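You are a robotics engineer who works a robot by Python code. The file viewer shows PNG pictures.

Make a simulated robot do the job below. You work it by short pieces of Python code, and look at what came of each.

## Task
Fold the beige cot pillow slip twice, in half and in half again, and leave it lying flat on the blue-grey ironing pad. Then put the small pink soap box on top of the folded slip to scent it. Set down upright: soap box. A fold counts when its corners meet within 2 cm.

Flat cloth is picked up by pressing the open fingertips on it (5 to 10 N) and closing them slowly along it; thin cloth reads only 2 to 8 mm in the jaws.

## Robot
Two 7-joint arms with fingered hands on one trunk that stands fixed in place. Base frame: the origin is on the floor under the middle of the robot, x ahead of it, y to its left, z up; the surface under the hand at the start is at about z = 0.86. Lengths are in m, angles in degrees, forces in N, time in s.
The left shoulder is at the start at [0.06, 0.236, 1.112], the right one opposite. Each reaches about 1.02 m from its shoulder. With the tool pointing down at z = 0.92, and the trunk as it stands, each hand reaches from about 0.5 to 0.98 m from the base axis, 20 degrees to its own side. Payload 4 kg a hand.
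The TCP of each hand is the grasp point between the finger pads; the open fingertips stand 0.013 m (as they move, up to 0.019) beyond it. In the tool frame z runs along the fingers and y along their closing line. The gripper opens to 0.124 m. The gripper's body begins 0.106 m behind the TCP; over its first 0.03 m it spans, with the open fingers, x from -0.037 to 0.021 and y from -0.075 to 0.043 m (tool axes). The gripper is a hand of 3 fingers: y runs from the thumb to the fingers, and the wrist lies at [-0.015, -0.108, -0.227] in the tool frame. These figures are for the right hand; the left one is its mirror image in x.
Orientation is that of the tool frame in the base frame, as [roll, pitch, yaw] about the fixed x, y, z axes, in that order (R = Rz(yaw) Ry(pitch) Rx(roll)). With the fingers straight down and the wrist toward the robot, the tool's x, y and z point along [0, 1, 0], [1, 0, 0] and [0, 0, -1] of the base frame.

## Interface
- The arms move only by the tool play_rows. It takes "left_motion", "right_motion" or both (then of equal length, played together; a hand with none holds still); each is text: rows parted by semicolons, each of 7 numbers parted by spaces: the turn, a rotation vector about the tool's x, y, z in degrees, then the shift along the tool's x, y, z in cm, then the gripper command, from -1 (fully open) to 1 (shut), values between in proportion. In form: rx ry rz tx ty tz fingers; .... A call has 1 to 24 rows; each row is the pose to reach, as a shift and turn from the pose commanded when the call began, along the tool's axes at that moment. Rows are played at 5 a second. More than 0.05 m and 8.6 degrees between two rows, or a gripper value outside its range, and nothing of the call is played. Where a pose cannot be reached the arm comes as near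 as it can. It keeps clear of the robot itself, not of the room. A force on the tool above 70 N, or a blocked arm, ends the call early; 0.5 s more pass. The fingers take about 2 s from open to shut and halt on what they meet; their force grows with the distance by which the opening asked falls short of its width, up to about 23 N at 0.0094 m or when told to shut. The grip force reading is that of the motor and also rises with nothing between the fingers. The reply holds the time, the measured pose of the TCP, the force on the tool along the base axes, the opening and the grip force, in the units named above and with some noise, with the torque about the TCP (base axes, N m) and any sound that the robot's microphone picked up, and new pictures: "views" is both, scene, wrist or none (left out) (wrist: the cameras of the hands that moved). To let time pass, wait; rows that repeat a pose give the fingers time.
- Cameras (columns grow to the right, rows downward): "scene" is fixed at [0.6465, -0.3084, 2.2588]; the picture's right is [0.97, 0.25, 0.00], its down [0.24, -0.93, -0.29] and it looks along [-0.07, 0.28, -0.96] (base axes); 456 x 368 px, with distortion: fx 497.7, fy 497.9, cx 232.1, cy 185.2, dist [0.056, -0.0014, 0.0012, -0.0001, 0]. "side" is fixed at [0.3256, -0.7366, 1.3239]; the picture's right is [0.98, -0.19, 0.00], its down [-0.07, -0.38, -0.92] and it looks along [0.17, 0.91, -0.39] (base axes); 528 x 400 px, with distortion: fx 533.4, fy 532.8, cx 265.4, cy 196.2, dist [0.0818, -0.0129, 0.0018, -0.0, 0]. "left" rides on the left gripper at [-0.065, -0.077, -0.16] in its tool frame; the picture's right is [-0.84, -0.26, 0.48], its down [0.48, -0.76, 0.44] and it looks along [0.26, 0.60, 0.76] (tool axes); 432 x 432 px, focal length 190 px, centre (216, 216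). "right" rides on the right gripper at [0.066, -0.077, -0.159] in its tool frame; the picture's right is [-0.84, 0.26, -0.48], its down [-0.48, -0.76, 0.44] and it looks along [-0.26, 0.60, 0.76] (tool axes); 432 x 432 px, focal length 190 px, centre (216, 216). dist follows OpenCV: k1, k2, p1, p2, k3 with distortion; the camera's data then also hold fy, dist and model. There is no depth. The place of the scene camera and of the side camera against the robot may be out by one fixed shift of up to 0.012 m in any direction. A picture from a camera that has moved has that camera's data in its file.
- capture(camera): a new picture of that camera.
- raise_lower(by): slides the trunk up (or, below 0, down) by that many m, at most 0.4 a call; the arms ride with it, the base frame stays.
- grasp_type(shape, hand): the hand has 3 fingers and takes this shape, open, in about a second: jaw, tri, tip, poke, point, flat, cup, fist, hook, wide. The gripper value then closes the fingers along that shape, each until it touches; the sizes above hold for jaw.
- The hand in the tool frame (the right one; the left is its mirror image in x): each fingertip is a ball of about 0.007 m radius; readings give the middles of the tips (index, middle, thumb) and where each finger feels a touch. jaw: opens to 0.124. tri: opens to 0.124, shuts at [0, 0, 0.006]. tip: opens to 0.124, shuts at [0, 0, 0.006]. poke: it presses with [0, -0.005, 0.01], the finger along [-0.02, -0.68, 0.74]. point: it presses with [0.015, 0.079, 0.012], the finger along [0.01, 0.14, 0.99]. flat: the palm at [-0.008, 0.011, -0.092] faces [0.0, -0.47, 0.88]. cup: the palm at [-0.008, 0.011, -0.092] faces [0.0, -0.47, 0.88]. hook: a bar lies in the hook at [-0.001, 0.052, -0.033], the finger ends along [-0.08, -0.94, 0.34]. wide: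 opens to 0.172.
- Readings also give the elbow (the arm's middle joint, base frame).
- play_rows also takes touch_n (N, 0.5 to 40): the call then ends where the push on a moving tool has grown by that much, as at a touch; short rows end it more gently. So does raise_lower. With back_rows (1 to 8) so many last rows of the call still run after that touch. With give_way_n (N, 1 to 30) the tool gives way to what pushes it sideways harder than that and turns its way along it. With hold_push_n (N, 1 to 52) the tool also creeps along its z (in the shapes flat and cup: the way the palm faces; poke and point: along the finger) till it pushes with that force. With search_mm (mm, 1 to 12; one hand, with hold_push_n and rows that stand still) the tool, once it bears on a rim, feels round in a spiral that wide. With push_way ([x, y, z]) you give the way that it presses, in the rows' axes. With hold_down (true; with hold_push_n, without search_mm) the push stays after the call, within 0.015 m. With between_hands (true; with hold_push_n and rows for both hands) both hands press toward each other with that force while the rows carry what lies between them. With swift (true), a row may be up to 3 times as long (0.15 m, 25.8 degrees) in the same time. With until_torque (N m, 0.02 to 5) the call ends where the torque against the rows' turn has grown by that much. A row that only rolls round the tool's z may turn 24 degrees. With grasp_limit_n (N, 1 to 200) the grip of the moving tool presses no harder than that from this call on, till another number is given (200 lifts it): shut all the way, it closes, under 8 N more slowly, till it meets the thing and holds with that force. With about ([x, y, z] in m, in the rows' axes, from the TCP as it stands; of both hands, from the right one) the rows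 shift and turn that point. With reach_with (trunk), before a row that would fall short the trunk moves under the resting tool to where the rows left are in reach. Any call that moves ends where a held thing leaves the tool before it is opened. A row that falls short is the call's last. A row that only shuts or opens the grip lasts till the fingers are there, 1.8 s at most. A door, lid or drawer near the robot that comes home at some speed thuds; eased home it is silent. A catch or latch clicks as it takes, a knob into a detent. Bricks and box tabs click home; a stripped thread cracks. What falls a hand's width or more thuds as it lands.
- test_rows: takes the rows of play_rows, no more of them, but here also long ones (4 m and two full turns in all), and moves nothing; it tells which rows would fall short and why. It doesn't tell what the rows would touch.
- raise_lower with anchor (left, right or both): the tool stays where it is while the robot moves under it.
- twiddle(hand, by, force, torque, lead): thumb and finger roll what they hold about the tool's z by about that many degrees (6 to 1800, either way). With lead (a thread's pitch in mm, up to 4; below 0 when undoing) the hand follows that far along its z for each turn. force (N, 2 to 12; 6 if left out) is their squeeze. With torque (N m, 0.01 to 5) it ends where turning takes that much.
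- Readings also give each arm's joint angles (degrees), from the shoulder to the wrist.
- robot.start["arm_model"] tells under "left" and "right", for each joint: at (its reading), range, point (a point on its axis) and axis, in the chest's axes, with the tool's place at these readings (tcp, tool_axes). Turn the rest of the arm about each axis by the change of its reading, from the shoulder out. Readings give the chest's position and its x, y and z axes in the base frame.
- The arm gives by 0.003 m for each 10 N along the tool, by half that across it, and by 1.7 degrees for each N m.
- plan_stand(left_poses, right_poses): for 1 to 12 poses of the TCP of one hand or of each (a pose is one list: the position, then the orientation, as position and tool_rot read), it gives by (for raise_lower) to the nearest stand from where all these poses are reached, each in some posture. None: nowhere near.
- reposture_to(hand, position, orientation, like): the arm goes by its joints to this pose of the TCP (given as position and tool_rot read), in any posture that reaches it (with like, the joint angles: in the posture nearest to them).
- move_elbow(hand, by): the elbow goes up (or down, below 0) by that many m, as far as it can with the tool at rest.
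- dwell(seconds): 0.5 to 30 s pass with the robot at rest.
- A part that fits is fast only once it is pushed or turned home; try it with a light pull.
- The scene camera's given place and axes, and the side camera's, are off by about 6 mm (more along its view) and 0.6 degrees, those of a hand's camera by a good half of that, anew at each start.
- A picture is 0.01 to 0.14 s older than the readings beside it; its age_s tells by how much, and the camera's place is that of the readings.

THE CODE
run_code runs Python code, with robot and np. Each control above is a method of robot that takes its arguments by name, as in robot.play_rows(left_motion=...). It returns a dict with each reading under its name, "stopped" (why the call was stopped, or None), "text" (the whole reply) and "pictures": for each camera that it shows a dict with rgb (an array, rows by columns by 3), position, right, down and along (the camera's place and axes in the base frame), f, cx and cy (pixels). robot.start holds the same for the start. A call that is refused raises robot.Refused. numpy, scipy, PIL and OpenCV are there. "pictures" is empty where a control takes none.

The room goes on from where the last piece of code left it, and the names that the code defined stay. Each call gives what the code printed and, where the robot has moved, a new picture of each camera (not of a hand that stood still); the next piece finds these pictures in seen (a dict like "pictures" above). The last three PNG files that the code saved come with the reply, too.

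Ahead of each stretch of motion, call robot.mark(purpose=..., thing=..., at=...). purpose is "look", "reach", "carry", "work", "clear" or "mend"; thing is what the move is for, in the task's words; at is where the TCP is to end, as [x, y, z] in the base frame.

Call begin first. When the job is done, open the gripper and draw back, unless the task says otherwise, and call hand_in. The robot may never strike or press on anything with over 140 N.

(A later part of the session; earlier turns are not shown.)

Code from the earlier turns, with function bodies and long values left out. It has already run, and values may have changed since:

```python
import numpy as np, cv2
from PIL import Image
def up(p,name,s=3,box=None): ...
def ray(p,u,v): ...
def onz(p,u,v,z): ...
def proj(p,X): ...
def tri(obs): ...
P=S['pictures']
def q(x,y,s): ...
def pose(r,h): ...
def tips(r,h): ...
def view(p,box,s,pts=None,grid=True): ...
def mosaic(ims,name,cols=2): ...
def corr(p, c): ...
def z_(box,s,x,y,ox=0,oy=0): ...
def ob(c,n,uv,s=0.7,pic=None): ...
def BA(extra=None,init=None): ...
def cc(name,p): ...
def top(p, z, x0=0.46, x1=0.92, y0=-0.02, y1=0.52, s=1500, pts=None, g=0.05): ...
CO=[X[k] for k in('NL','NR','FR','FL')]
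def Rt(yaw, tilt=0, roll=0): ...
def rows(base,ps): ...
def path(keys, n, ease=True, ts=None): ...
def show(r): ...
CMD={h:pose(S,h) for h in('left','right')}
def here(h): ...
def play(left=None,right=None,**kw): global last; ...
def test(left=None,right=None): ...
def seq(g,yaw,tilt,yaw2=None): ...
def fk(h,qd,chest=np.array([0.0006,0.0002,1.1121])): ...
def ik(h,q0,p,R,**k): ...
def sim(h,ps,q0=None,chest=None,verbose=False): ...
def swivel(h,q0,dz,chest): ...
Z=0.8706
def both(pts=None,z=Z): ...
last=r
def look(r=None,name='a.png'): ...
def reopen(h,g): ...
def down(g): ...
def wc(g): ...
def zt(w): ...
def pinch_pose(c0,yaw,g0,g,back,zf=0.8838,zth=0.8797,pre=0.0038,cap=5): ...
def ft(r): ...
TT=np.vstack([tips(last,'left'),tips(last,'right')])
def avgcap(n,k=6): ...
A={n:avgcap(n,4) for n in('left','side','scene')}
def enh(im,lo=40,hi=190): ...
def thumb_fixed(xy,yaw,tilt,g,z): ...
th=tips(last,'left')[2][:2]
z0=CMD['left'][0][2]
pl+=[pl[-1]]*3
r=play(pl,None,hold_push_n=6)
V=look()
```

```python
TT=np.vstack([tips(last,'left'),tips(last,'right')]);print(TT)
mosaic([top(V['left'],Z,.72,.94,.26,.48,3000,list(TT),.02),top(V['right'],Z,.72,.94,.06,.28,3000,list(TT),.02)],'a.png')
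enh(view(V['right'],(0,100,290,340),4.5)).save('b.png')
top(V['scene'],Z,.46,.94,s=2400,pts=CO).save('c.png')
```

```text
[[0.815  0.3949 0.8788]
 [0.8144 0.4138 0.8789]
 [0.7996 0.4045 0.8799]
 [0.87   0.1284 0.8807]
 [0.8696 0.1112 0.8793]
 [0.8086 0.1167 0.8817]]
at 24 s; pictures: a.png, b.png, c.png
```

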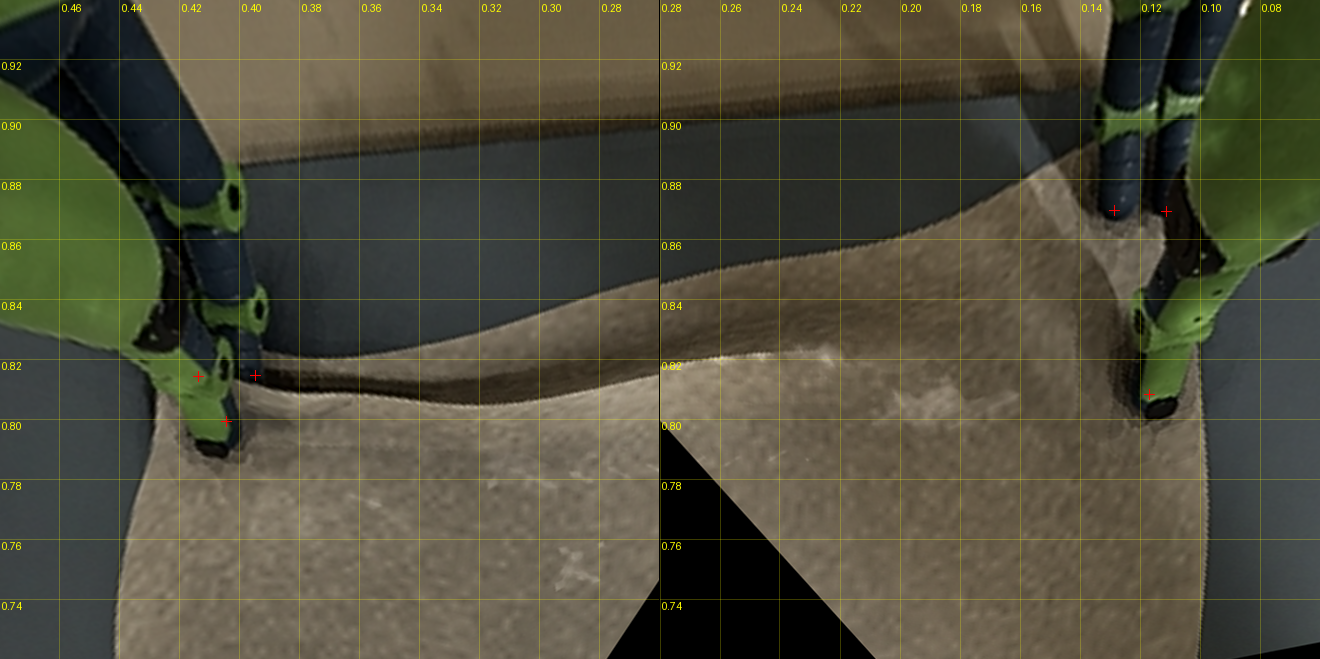

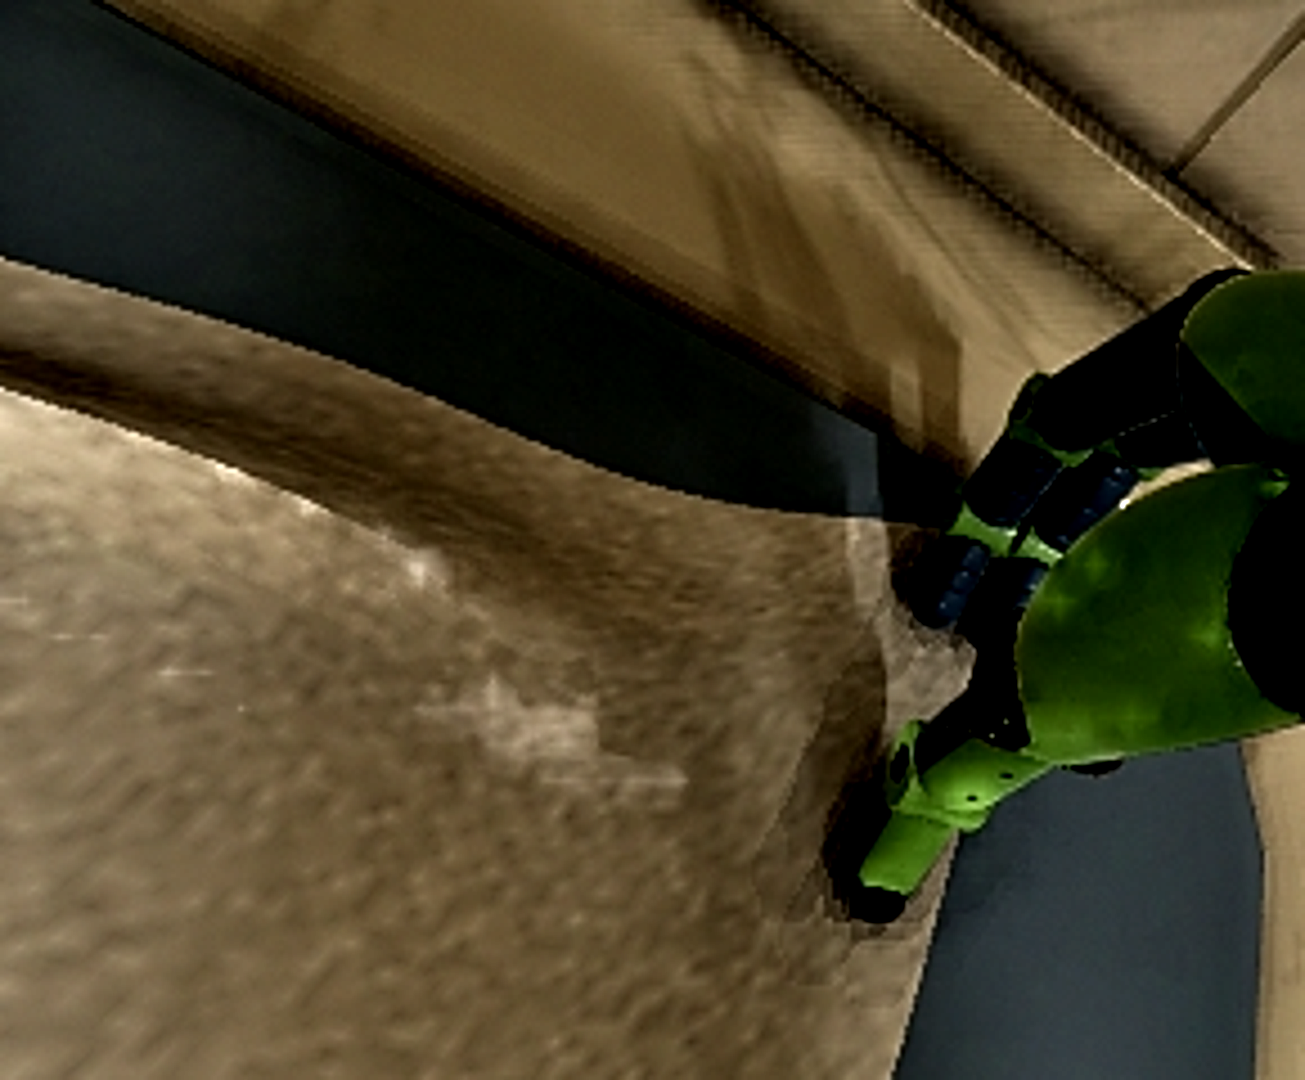

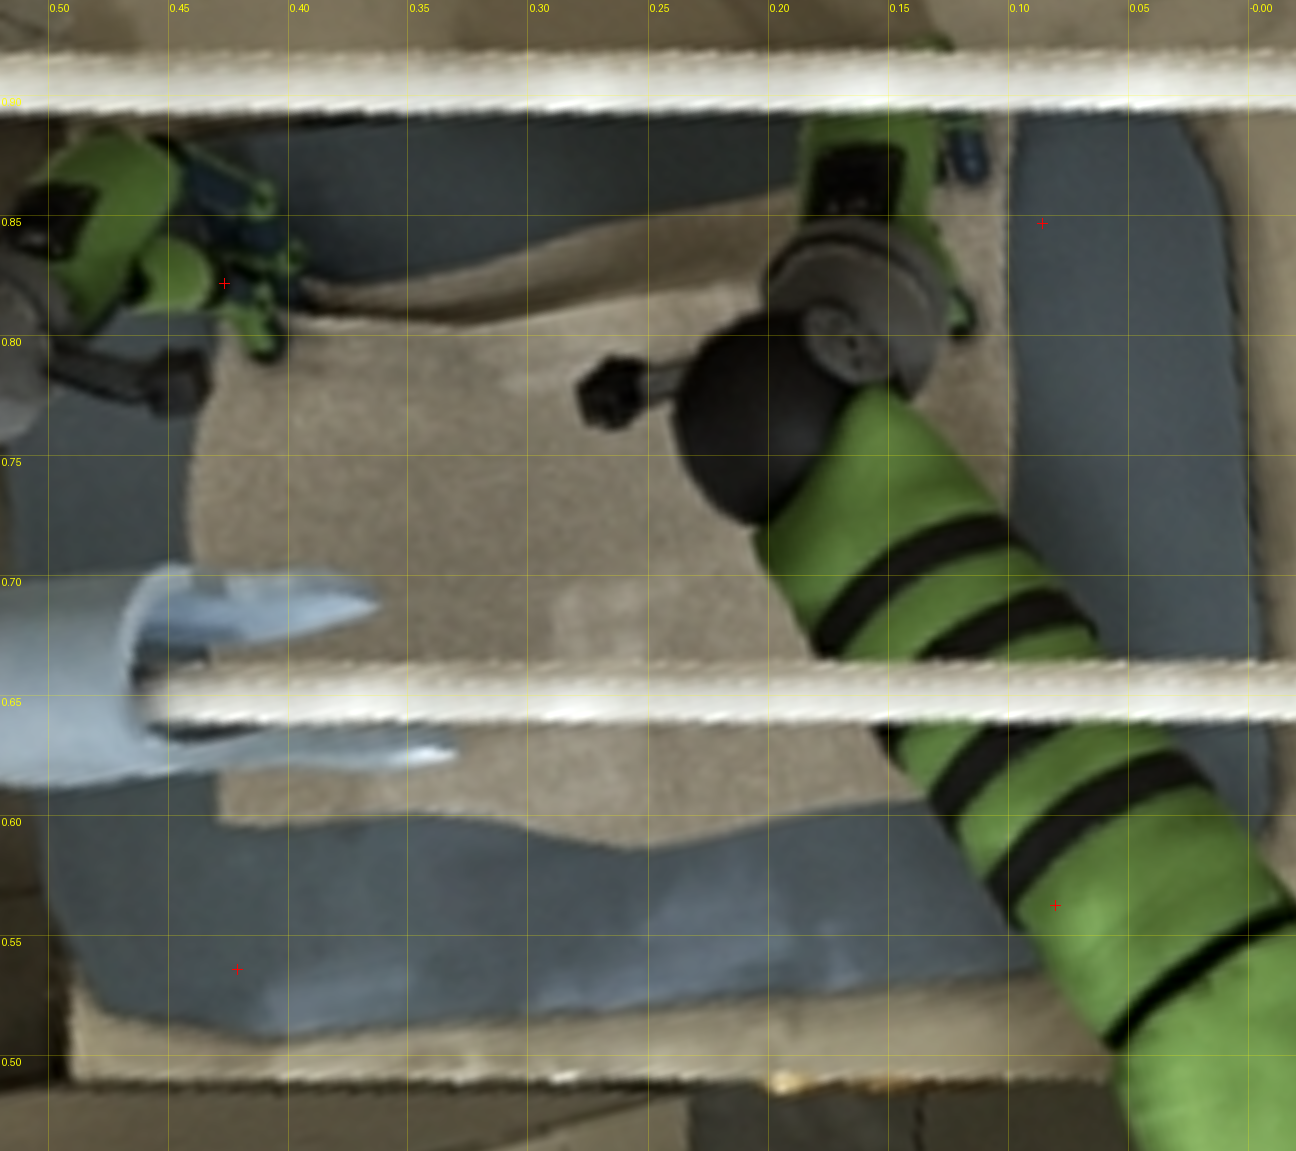

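```python
robot.mark(purpose='mend',thing='draw the pillow slip and the ironing pad back to their place',at=[0.808,0.119,0.885])
CMD['right']=pose(last,'right');CMD['left']=pose(last,'left')
thr=tips(last,'right')[2][:2];zr=CMD['right'][0][2];pL,RL=CMD['left']
pr=[thumb_fixed(thr,3,t,.25,zr) for t in(-1,1,1.5)];pl=[(pL,RL,1)]*3
for i,s in enumerate([.08,.2,.35,.5,.65,.8,.92,1,1]):
    g=.25-.3*min(1,(i+1)/5)
    pr.append(thumb_fixed(thr+s*np.array([-.04,-.002]),3,1.5,g,zr));pl.append((pL+s*np.array([-.04,-.002,0]),RL,1))
r=play(pl,pr,hold_push_n=5);ft(r)
V=look()
TT=np.vstack([tips(last,'left'),tips(last,'right')]);print(TT)
mosaic([top(V['left'],Z,.70,.92,.26,.48,3000,list(TT),.02),top(V['right'],Z,.70,.92,.06,.28,3000,list(TT),.02)],'a.png')
view(V['side'],(230,110,490,270),5).save('b.png')
top(V['scene'],Z,.46,.94,s=2000,pts=CO).save('c.png')
```

```text
t 27.3 stopped None
left [0.7668, 0.403, 0.8854] [-168.1, 0.1, 93.0] F [1.1, -0.5, 3.2] w 0.0004 gf 23.5 
    tips [[-0.0095, 0.0074, 0.0036], [0.0092, 0.0072, 0.0047], [-0.0002, -0.0079, 0.0065]] q [18.3, 48.7, 7.5, 71.8, -33.8, 33.3, 7.9] elb [0.3702, 0.4073, 1.2967]
right [0.808, 0.115, 0.8873] [178.8, 0.2, 92.7] F [1.8, 1.1, 5.3] w 0.0652 gf 0.0 
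    tips [[0.0078, 0.0395, 0.0049], [-0.0095, 0.0403, 0.0047], [-0.0005, -0.0415, 0.0055]] q [-15.8, 73.5, 22.6, 56.7, -81.5, 45.3, 66.2] elb [0.4335, -0.1484, 1.2249]
left mean None tq [-0.02, -0.04, -0.01] touch None
right mean None tq [0.05, 0.18, -0.01] touch None
[[0.7738 0.3938 0.8804]
 [0.7724 0.4125 0.8793]
 [0.7578 0.4023 0.8807]
 [0.8472 0.1246 0.8832]
 [0.8488 0.1074 0.8835]
 [0.7667 0.1125 0.8809]]
at 27 s; pictures: scene, right, left, side, a.png, b.png, c.png
```

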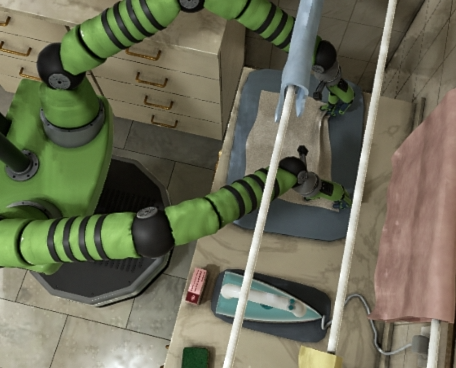

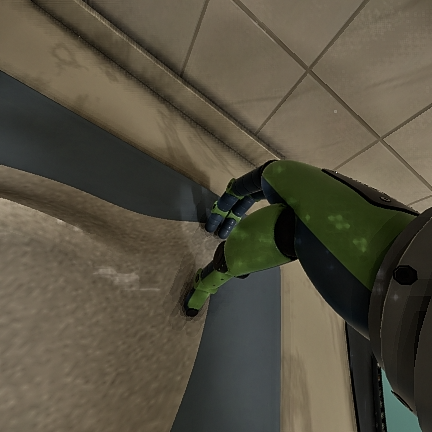

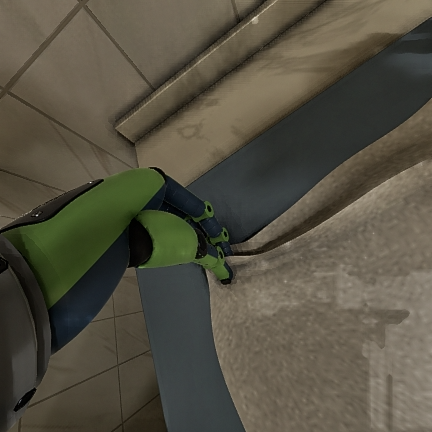

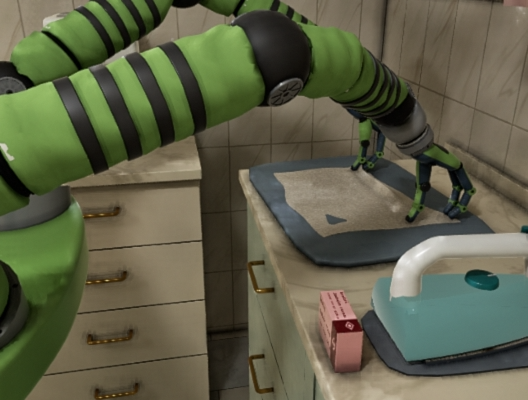

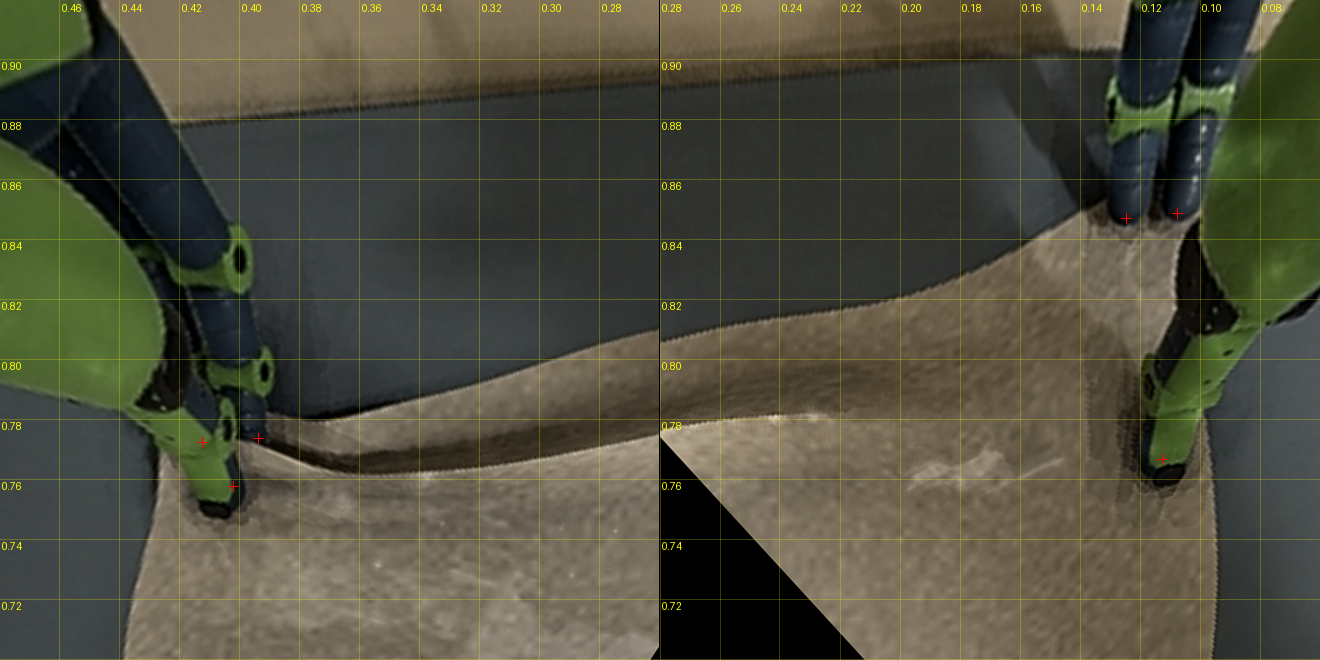

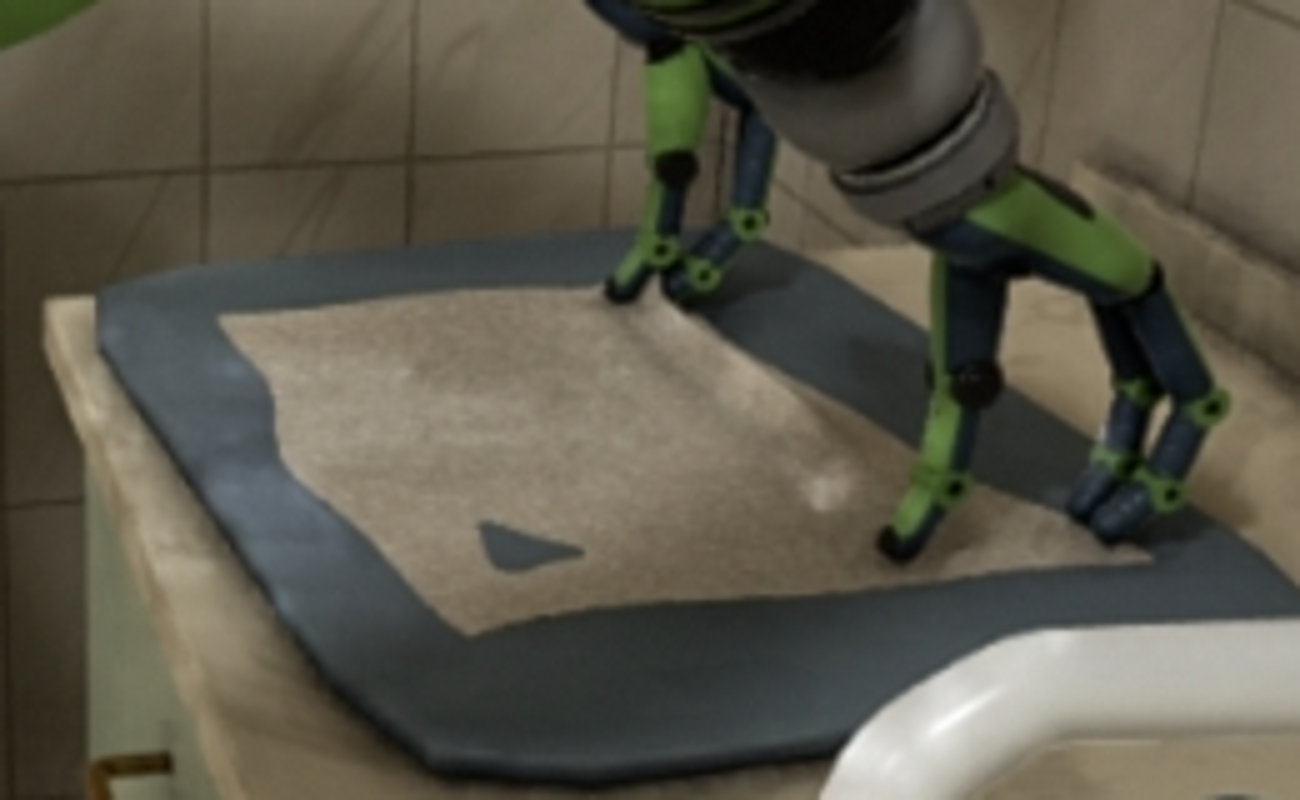

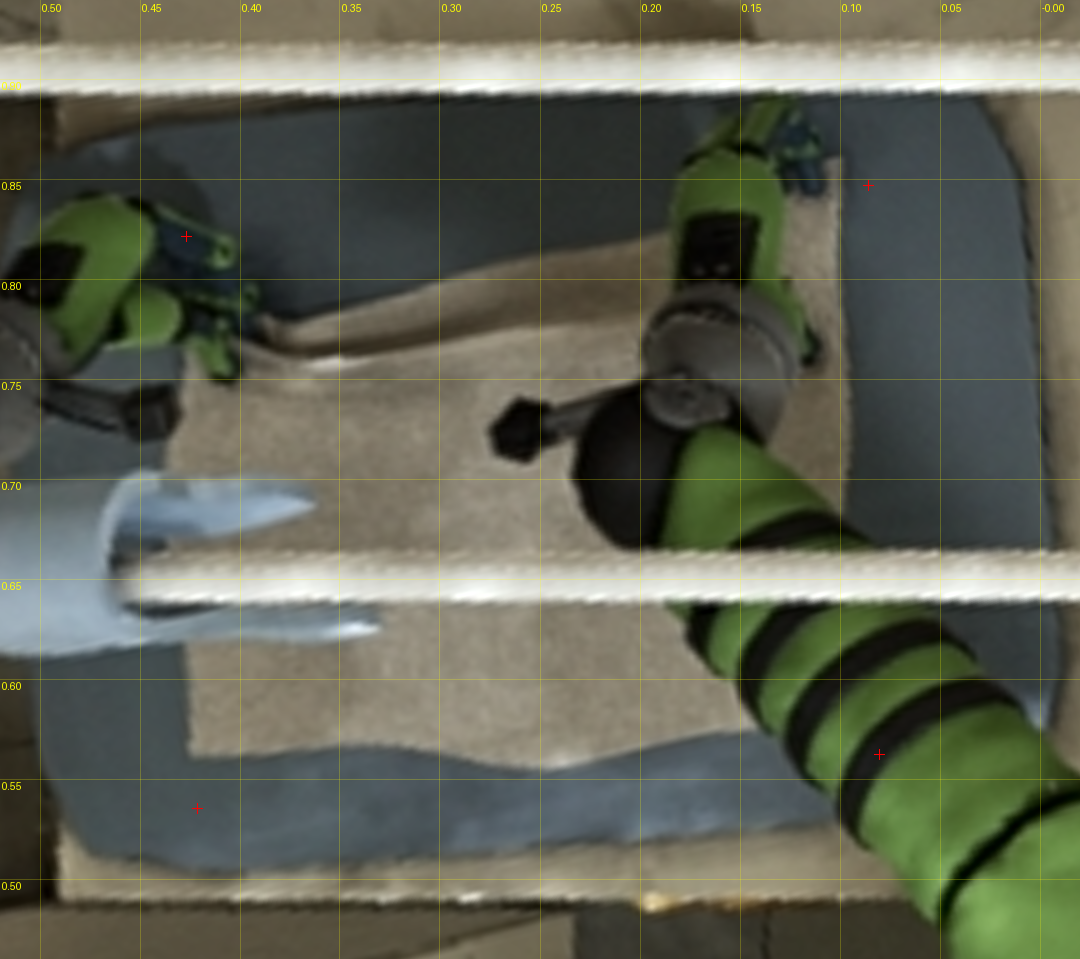

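```python
robot.mark(purpose='work',thing='pinch the far right corner of the pillow slip',at=[0.776,0.113,0.884])
thr=tips(last,'right')[2][:2];zr=CMD['right'][0][2]
g0=-.05
pr=[thumb_fixed(thr,3,t,g0,zr-dz) for t,dz in((-1,.0005),(-3,.001),(-4,.001),(-4,.001))]
for g in np.linspace(g0,1,16)[1:]:
    t=np.interp(wc(g),[.0145,.03,.048,.065,.08],[-12,-10.5,-8,-5.7,-4.2])
    pr.append(thumb_fixed(thr,3,t,g,zr-.001))
pr+=[pr[-1]]*3
r=play(None,pr,hold_push_n=6);ft(r)
V=look()
TT=np.vstack([tips(last,'left'),tips(last,'right')]);print(TT)
mosaic([top(V['left'],Z,.68,.90,.26,.48,3000,list(TT),.02),top(V['right'],Z,.68,.90,.06,.28,3000,list(TT),.02)],'a.png')
view(V['side'],(230,110,490,270),5).save('b.png')
top(V['scene'],Z,.46,.94,s=2000,pts=CO).save('c.png')
```

```text
t 32.3 stopped None
left [0.7663, 0.403, 0.8854] [-168.0, 0.1, 93.0] F [0.3, -0.4, 3.6] w 0.0004 gf 22.9 
    tips [[-0.0095, 0.0074, 0.0036], [0.0092, 0.0072, 0.0047], [-0.0002, -0.0079, 0.0065]] q [18.3, 48.7, 7.6, 71.8, -33.8, 33.4, 7.9] elb [0.3702, 0.4073, 1.2967]
right [0.7759, 0.1138, 0.8898] [-168.7, -0.1, 93.2] F [0.1, -0.5, 1.1] w 0.0 gf 0.1 
    tips [[0.0093, 0.0145, 0.0061], [-0.0082, 0.0026, 0.0057], [0.0009, -0.0027, 0.0064]] q [-14.5, 76.1, 29.1, 49.5, -69.3, 56.4, 51.3] elb [0.4363, -0.1471, 1.2125]
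left mean [-0.04, -0.45, 3.86] tq [-0.03, 0.03, 0.0] touch None
right mean [0.83, 0.08, 1.25] tq [0.02, -0.01, -0.01] touch None
[[0.7733 0.3938 0.8804]
 [0.7719 0.4125 0.8793]
 [0.7572 0.4023 0.8807]
 [0.7884 0.1238 0.881 ]
 [0.7778 0.1057 0.8837]
 [0.772  0.1145 0.8841]]
at 33 s; pictures: scene, right, side, a.png, b.png, c.png
```

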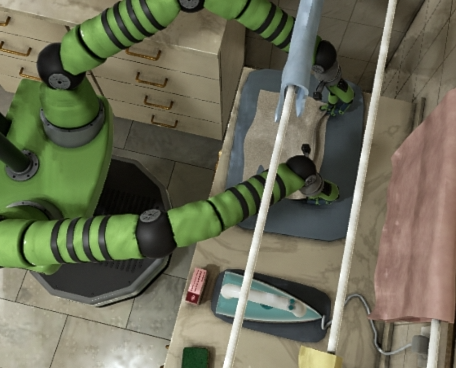

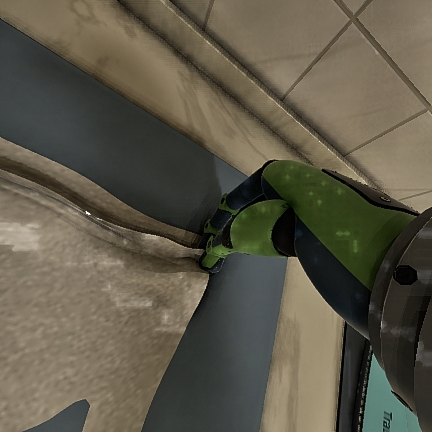

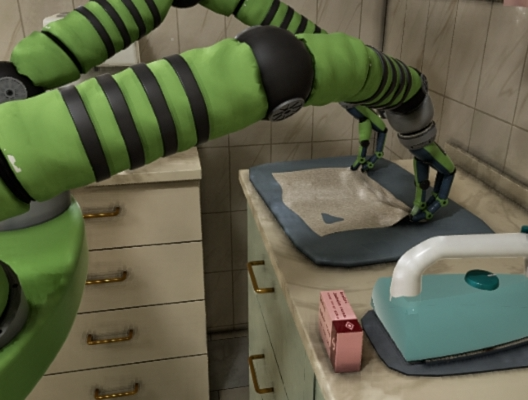

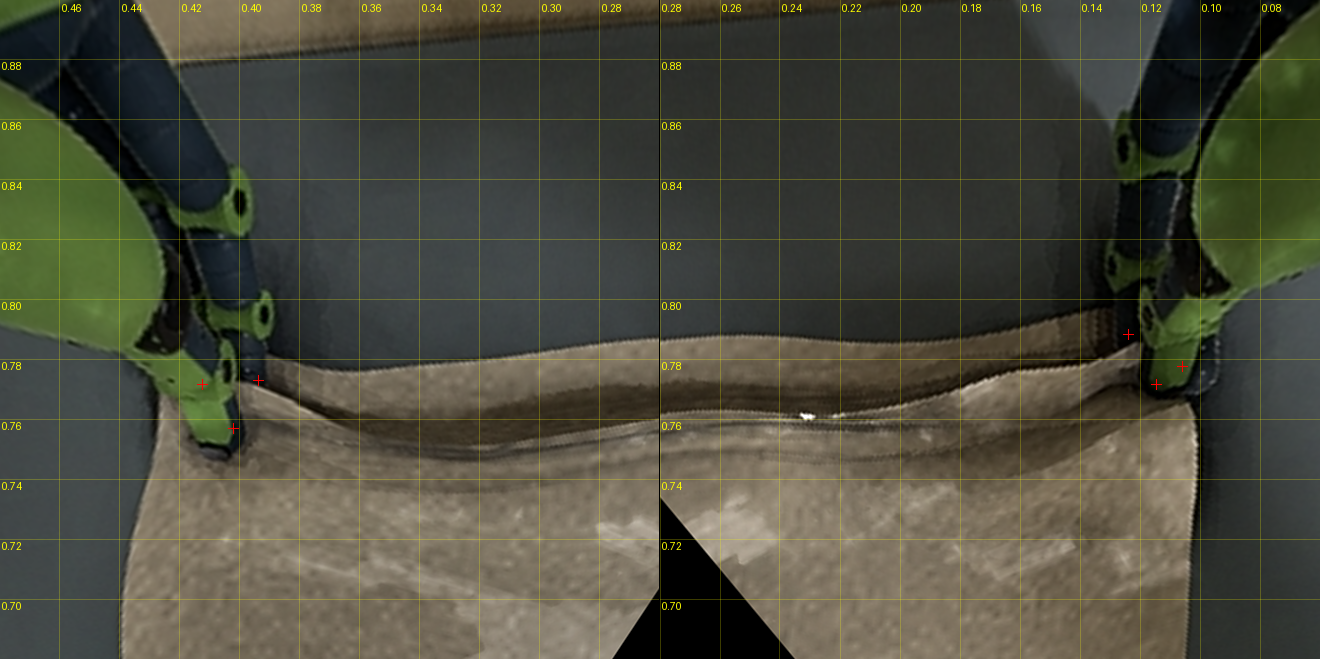

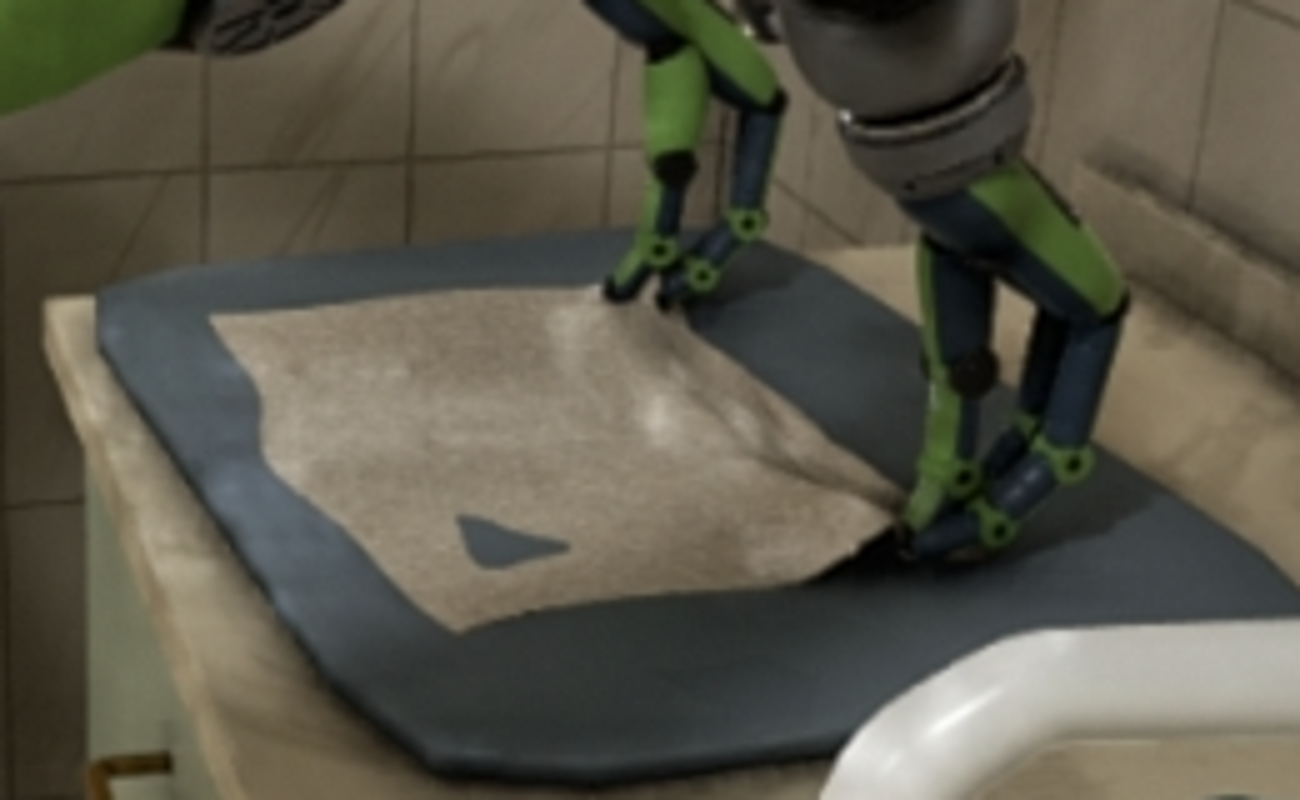

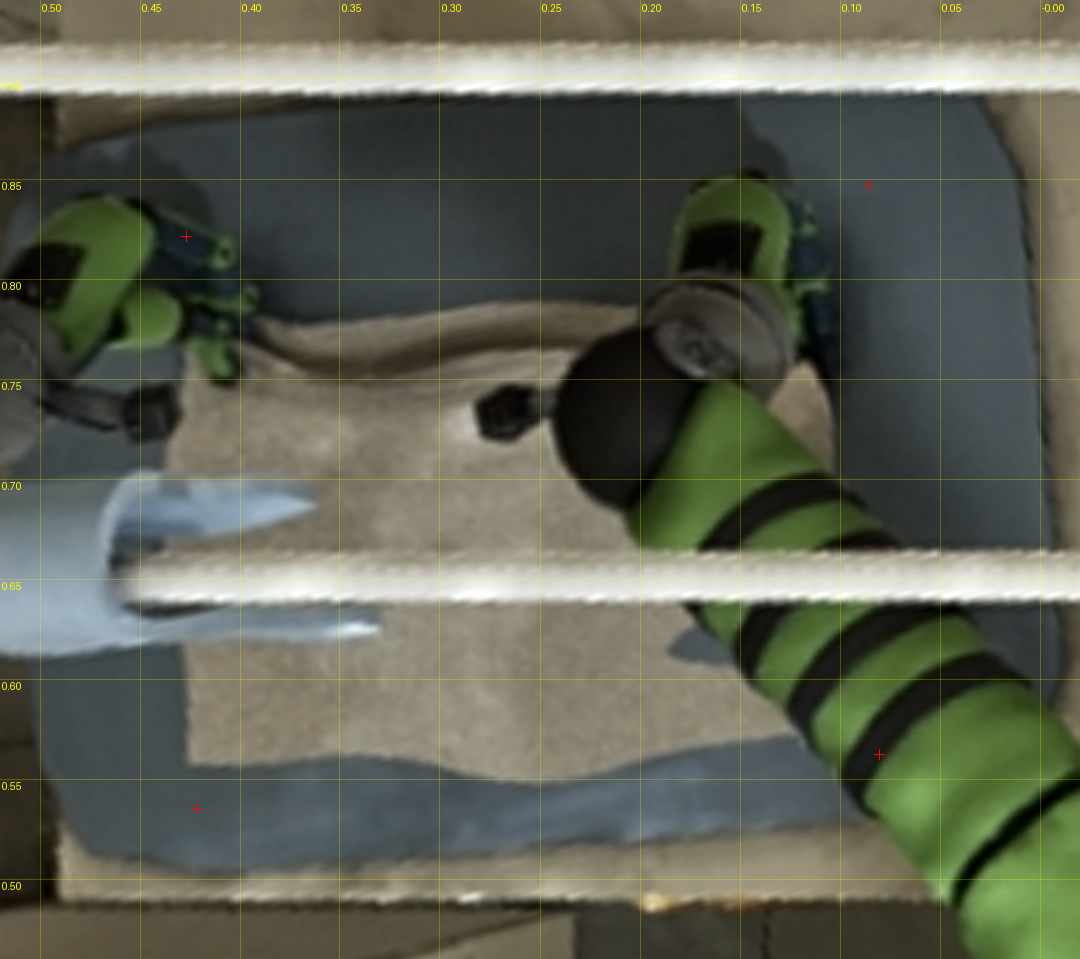

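```python
print(r['text'])
A={n:avgcap(n,4) for n in('right','side')}
enh(view(A['right'],(150,195,260,305),10,TT[3:]),10,170).save('a.png')
enh(view(A['side'],(380,185,460,240),15,TT[3:]),0,150).save('b.png')
```

```text
time_s: 32.3
left_position: [0.7663, 0.403, 0.8854]
left_tool_rot: [-168.0, 0.1, 93.0]
left_contact_force: [0.3, -0.4, 3.6]
left_mean force: [-0.04, -0.45, 3.86]
left_torque: [-0.03, 0.03, 0.0]
left_width: 0.0004
left_grasp_force: 22.9
left_shape: jaw
left_fingertips: [[-0.0095, 0.0074, 0.0036], [0.0092, 0.0072, 0.0047], [-0.0002, -0.0079, 0.0065]]
left_joint angles: [18.3, 48.7, 7.6, 71.8, -33.8, 33.4, 7.9]
left_elbow: [0.3702, 0.4073, 1.2967]
right_position: [0.7759, 0.1138, 0.8898]
right_tool_rot: [-168.7, -0.1, 93.2]
right_contact_force: [0.1, -0.5, 1.1]
right_mean force: [0.83, 0.08, 1.25]
right_torque: [0.02, -0.01, -0.01]
right_width: 0.0
right_grasp_force: 0.1
right_shape: jaw
right_fingertips: [[0.0093, 0.0145, 0.0061], [-0.0082, 0.0026, 0.0057], [0.0009, -0.0027, 0.0064]]
right_joint angles: [-14.5, 76.1, 29.1, 49.5, -69.3, 56.4, 51.3]
right_elbow: [0.4363, -0.1471, 1.2125]
right joints allow a turn about the tool's z of: [30.0, -60.0]
trunk travel left (down, up): [-0.475, 0.115]
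chest position: [0.0036, 0.0005, 1.1119]
chest axes: [[1.0, 0.0, -0.0029], [0.0, 1.0, -0.001], [0.0029, 0.001, 1.0]]
at 33 s; pictures: a.png, b.png
```

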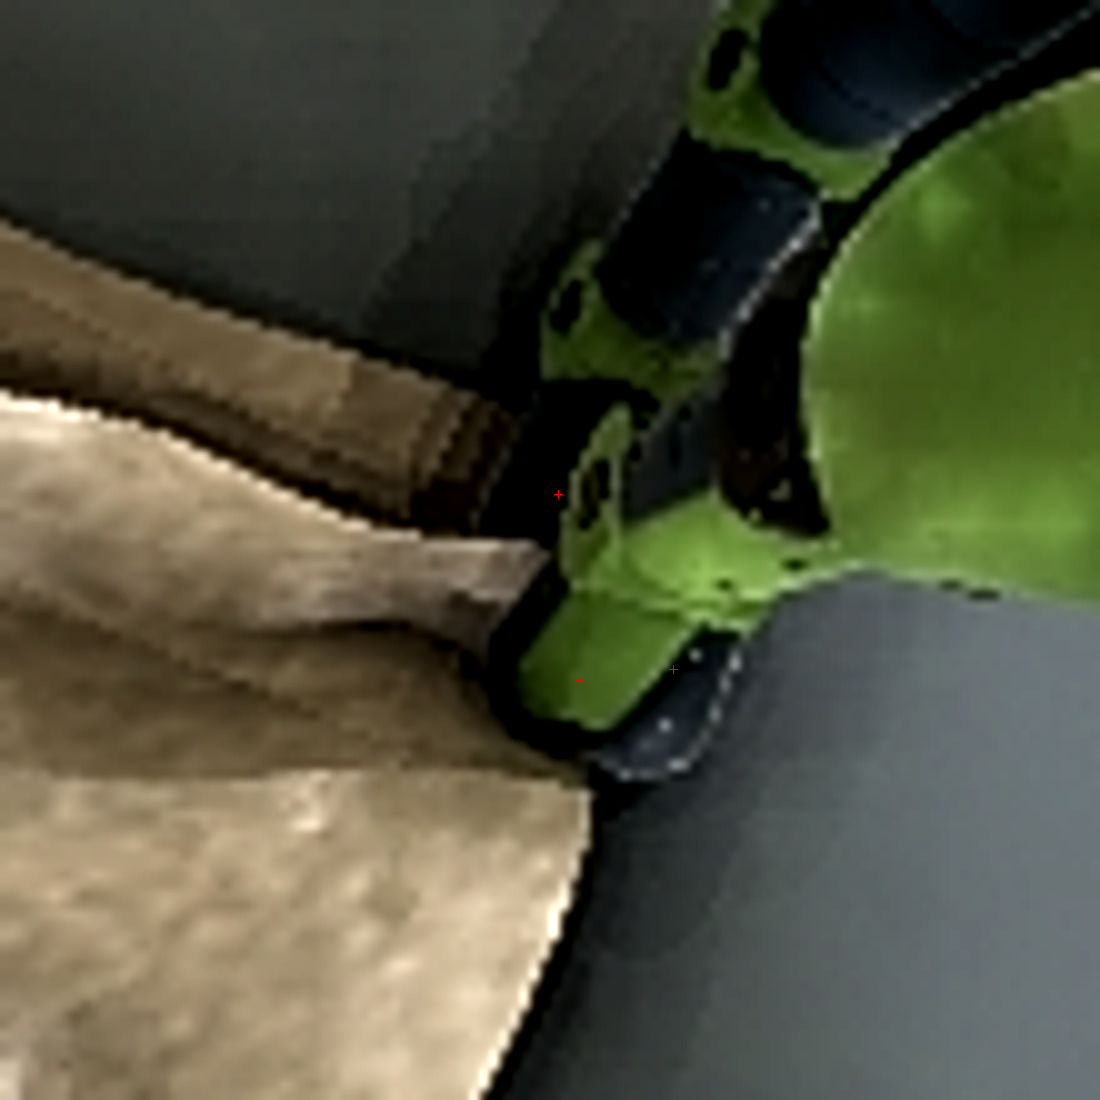

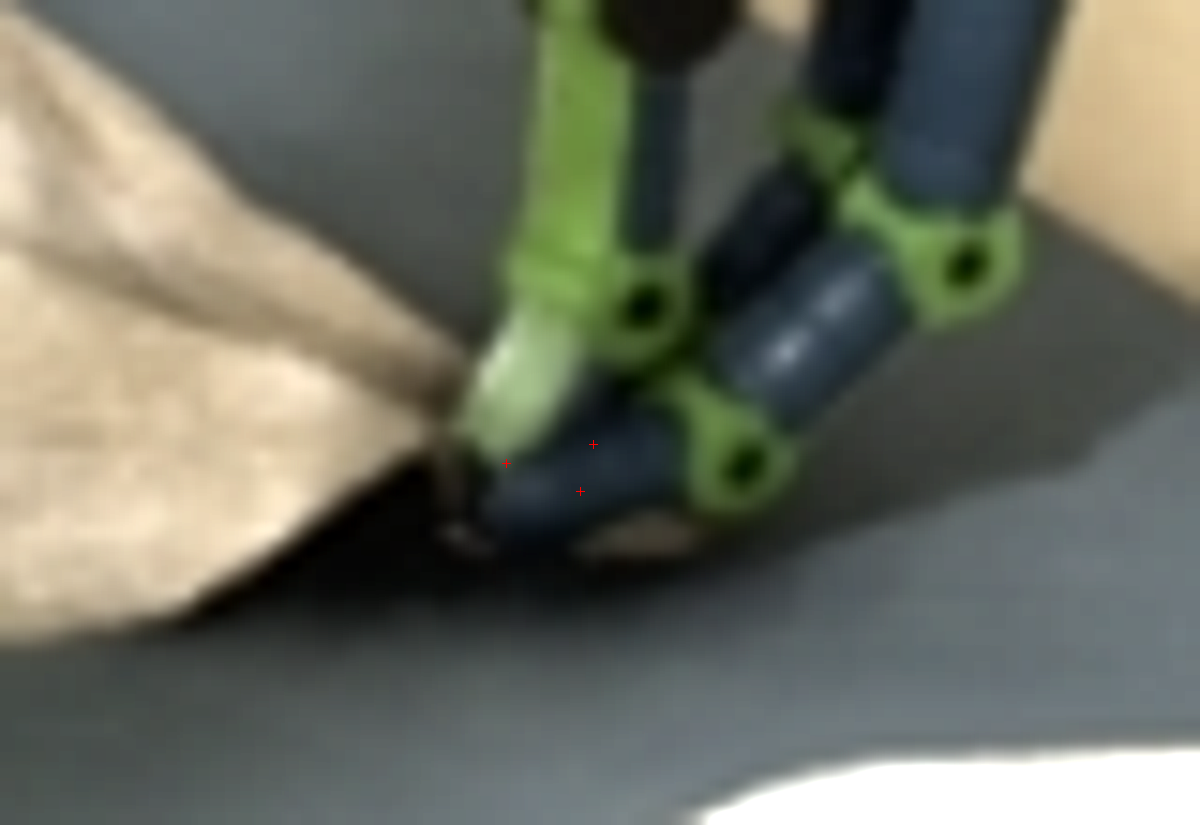

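```python
NRn=onz(V['side'],*z_((230,110),5,459,632),Z);NLn=onz(V['side'],*z_((230,110),5,209,316),Z);print(NRn,NLn)
PO={'left':np.array([0,0,.0053]),'right':np.array([.005,.005,.006])}
def at(h,p,R,g=1): return (np.array(p,float)-R@PO[h],R,g)
for h in PO: CMD[h]=pose(last,h);print(h,CMD[h][0]+CMD[h][1]@PO[h])
kl=[here('left'),at('left',[.748,.402,.908],Rt(3,-3)),at('left',[.715,.401,.938],Rt(3,8))]
kr=[here('right'),at('right',[.765,.117,.908],Rt(3,-3)),at('right',[.737,.115,.936],Rt(3,8))]
pl=path(kl,7,ts=[0,.45,1]);pr=path(kr,7,ts=[0,.45,1])
el=[at('left',[.67,.40,.935],Rt(3,25)),at('left',[.622,.398,.895],Rt(3,45)),at('left',[.57,.398,.93],Rt(3,45))]
er=[at('right',[.695,.113,.935],Rt(3,25)),at('right',[.652,.111,.895],Rt(3,45)),at('right',[.60,.111,.93],Rt(3,45))]
test(pl+el,pr+er);sim('right',pr+er,verbose=True);sim('left',pl+el,verbose=True)
robot.mark(purpose='work',thing='fold the pillow slip in half',at=[0.652,0.111,0.897])
r=play(pl,pr);ft(r)
V=look()
mosaic([view(V['left'],(120,130,432,432),2.1),view(V['right'],(0,130,312,432),2.1)],'a.png')
view(V['side'],(230,90,490,270),5).save('b.png')
```

```text
[0.5849 0.0887 0.8706] [0.5584 0.4253 0.8706]
left [0.7652 0.4029 0.8802]
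right [0.7793 0.119  0.8829]
every row is in reach
left fingertips at the last pose, as now bent (base frame): [[0.575, 0.39, 0.934], [0.574, 0.408, 0.934], [0.566, 0.398, 0.921]]
right fingertips at the last pose, as now bent (base frame): [[0.604, 0.113, 0.935], [0.596, 0.096, 0.926], [0.596, 0.105, 0.925]]
[0.77 0.11 0.89] [-14.  75.  28.  53. -71.  55.  54.] [ 0.44 -0.15  1.22] [0.71 0.09 1.14]
[0.77 0.11 0.9 ] [-15.  72.  27.  58. -73.  52.  59.] [ 0.43 -0.16  1.24] [0.69 0.09 1.14]
[0.76 0.11 0.91] [-15.  68.  24.  65. -77.  49.  66.] [ 0.43 -0.17  1.26] [0.67 0.09 1.15]
[0.75 0.11 0.92] [-16.  65.  22.  71. -82.  46.  74.] [ 0.42 -0.17  1.28] [0.65 0.09 1.15]
[0.74 0.11 0.93] [-18.  61.  19.  77. -87.  44.  82.] [ 0.41 -0.17  1.3 ] [0.62 0.09 1.15]
[0.74 0.11 0.94] [-19.  59.  18.  82. -92.  43.  88.] [ 0.4  -0.17  1.32] [0.61 0.09 1.15]
[0.73 0.11 0.94] [-20.  58.  17.  84. -96.  43.  93.] [ 0.39 -0.17  1.33] [0.59 0.09 1.15]
[0.69 0.11 0.94] [ -24.   55.   13.  104. -128.   54.  130.] [ 0.37 -0.16  1.35] [0.5  0.08 1.1 ]
[0.64 0.11 0.9 ] [ -27.   65.    9.  114. -148.   84.  152.] [ 0.39 -0.11  1.3 ] [0.41 0.08 0.98]
[0.59 0.11 0.93] [ -30.   60.   12.  122. -143.   89.  152.] [ 0.37 -0.12  1.33] [0.36 0.08 1.01]
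[0.76 0.4  0.89] [ 18.  47.   7.  74. -34.  31.   9.] [0.37 0.41 1.31] [0.7  0.41 1.13]
[0.76 0.4  0.9 ] [ 18.  45.   6.  79. -35.  26.  10.] [0.35 0.41 1.32] [0.68 0.41 1.14]
[0.75 0.4  0.91] [ 17.  41.   4.  85. -37.  20.  13.] [0.34 0.41 1.34] [0.66 0.41 1.14]
[0.74 0.4  0.92] [ 15.  38.   1.  90. -39.  13.  16.] [0.33 0.4  1.36] [0.63 0.41 1.15]
[0.73 0.4  0.93] [ 12.  35.  -4.  96. -40.   7.  19.] [0.31 0.39 1.38] [0.61 0.41 1.15]
[0.72 0.4  0.94] [  8.  32. -10. 100. -41.   1.  21.] [0.3  0.38 1.39] [0.59 0.41 1.15]
[0.71 0.4  0.94] [  5.  31. -14. 102. -40.  -3.  22.] [0.3  0.37 1.4 ] [0.58 0.41 1.15]
[0.67 0.4  0.94] [ -6.  30. -34. 121. -26. -38.  10.] [0.29 0.34 1.42] [0.47 0.4  1.1 ]
[0.62 0.4  0.9 ] [  3.  43. -32. 133. -24. -83.   3.] [0.35 0.36 1.35] [0.38 0.4  0.98]
[0.57 0.4  0.93] [  3.  35. -36. 142. -28. -85.   1.] [0.31 0.37 1.39] [0.33 0.4  1.02]
t 35.2 stopped None
left [0.7153, 0.4007, 0.9408] [171.7, -0.1, 92.9] F [0.2, -0.9, -0.8] w 0.0005 gf 22.8 
    tips [[-0.0076, 0.0071, 0.0054], [0.0092, 0.0072, 0.0047], [0.0008, -0.0078, 0.0069]] q [5.0, 31.2, -14.5, 102.5, -39.7, -3.1, 21.0] elb [0.2954, 0.3764, 1.4034]
right [0.7315, 0.1093, 0.9398] [172.6, -0.1, 93.3] F [0.1, 0.5, -0.4] w 0.0 gf 23.0 
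    tips [[0.0076, 0.0117, 0.005], [-0.0092, 0.0, 0.0042], [-0.0001, -0.0009, 0.0061]] q [-20.2, 57.4, 16.1, 84.0, -94.2, 41.7, 91.6] elb [0.3919, -0.1753, 1.3282]
left mean None tq [0.04, -0.01, -0.04] touch None
right mean None tq [-0.01, 0.06, 0.01] touch None
at 35 s; pictures: scene, right, left, side, a.png, b.png
```

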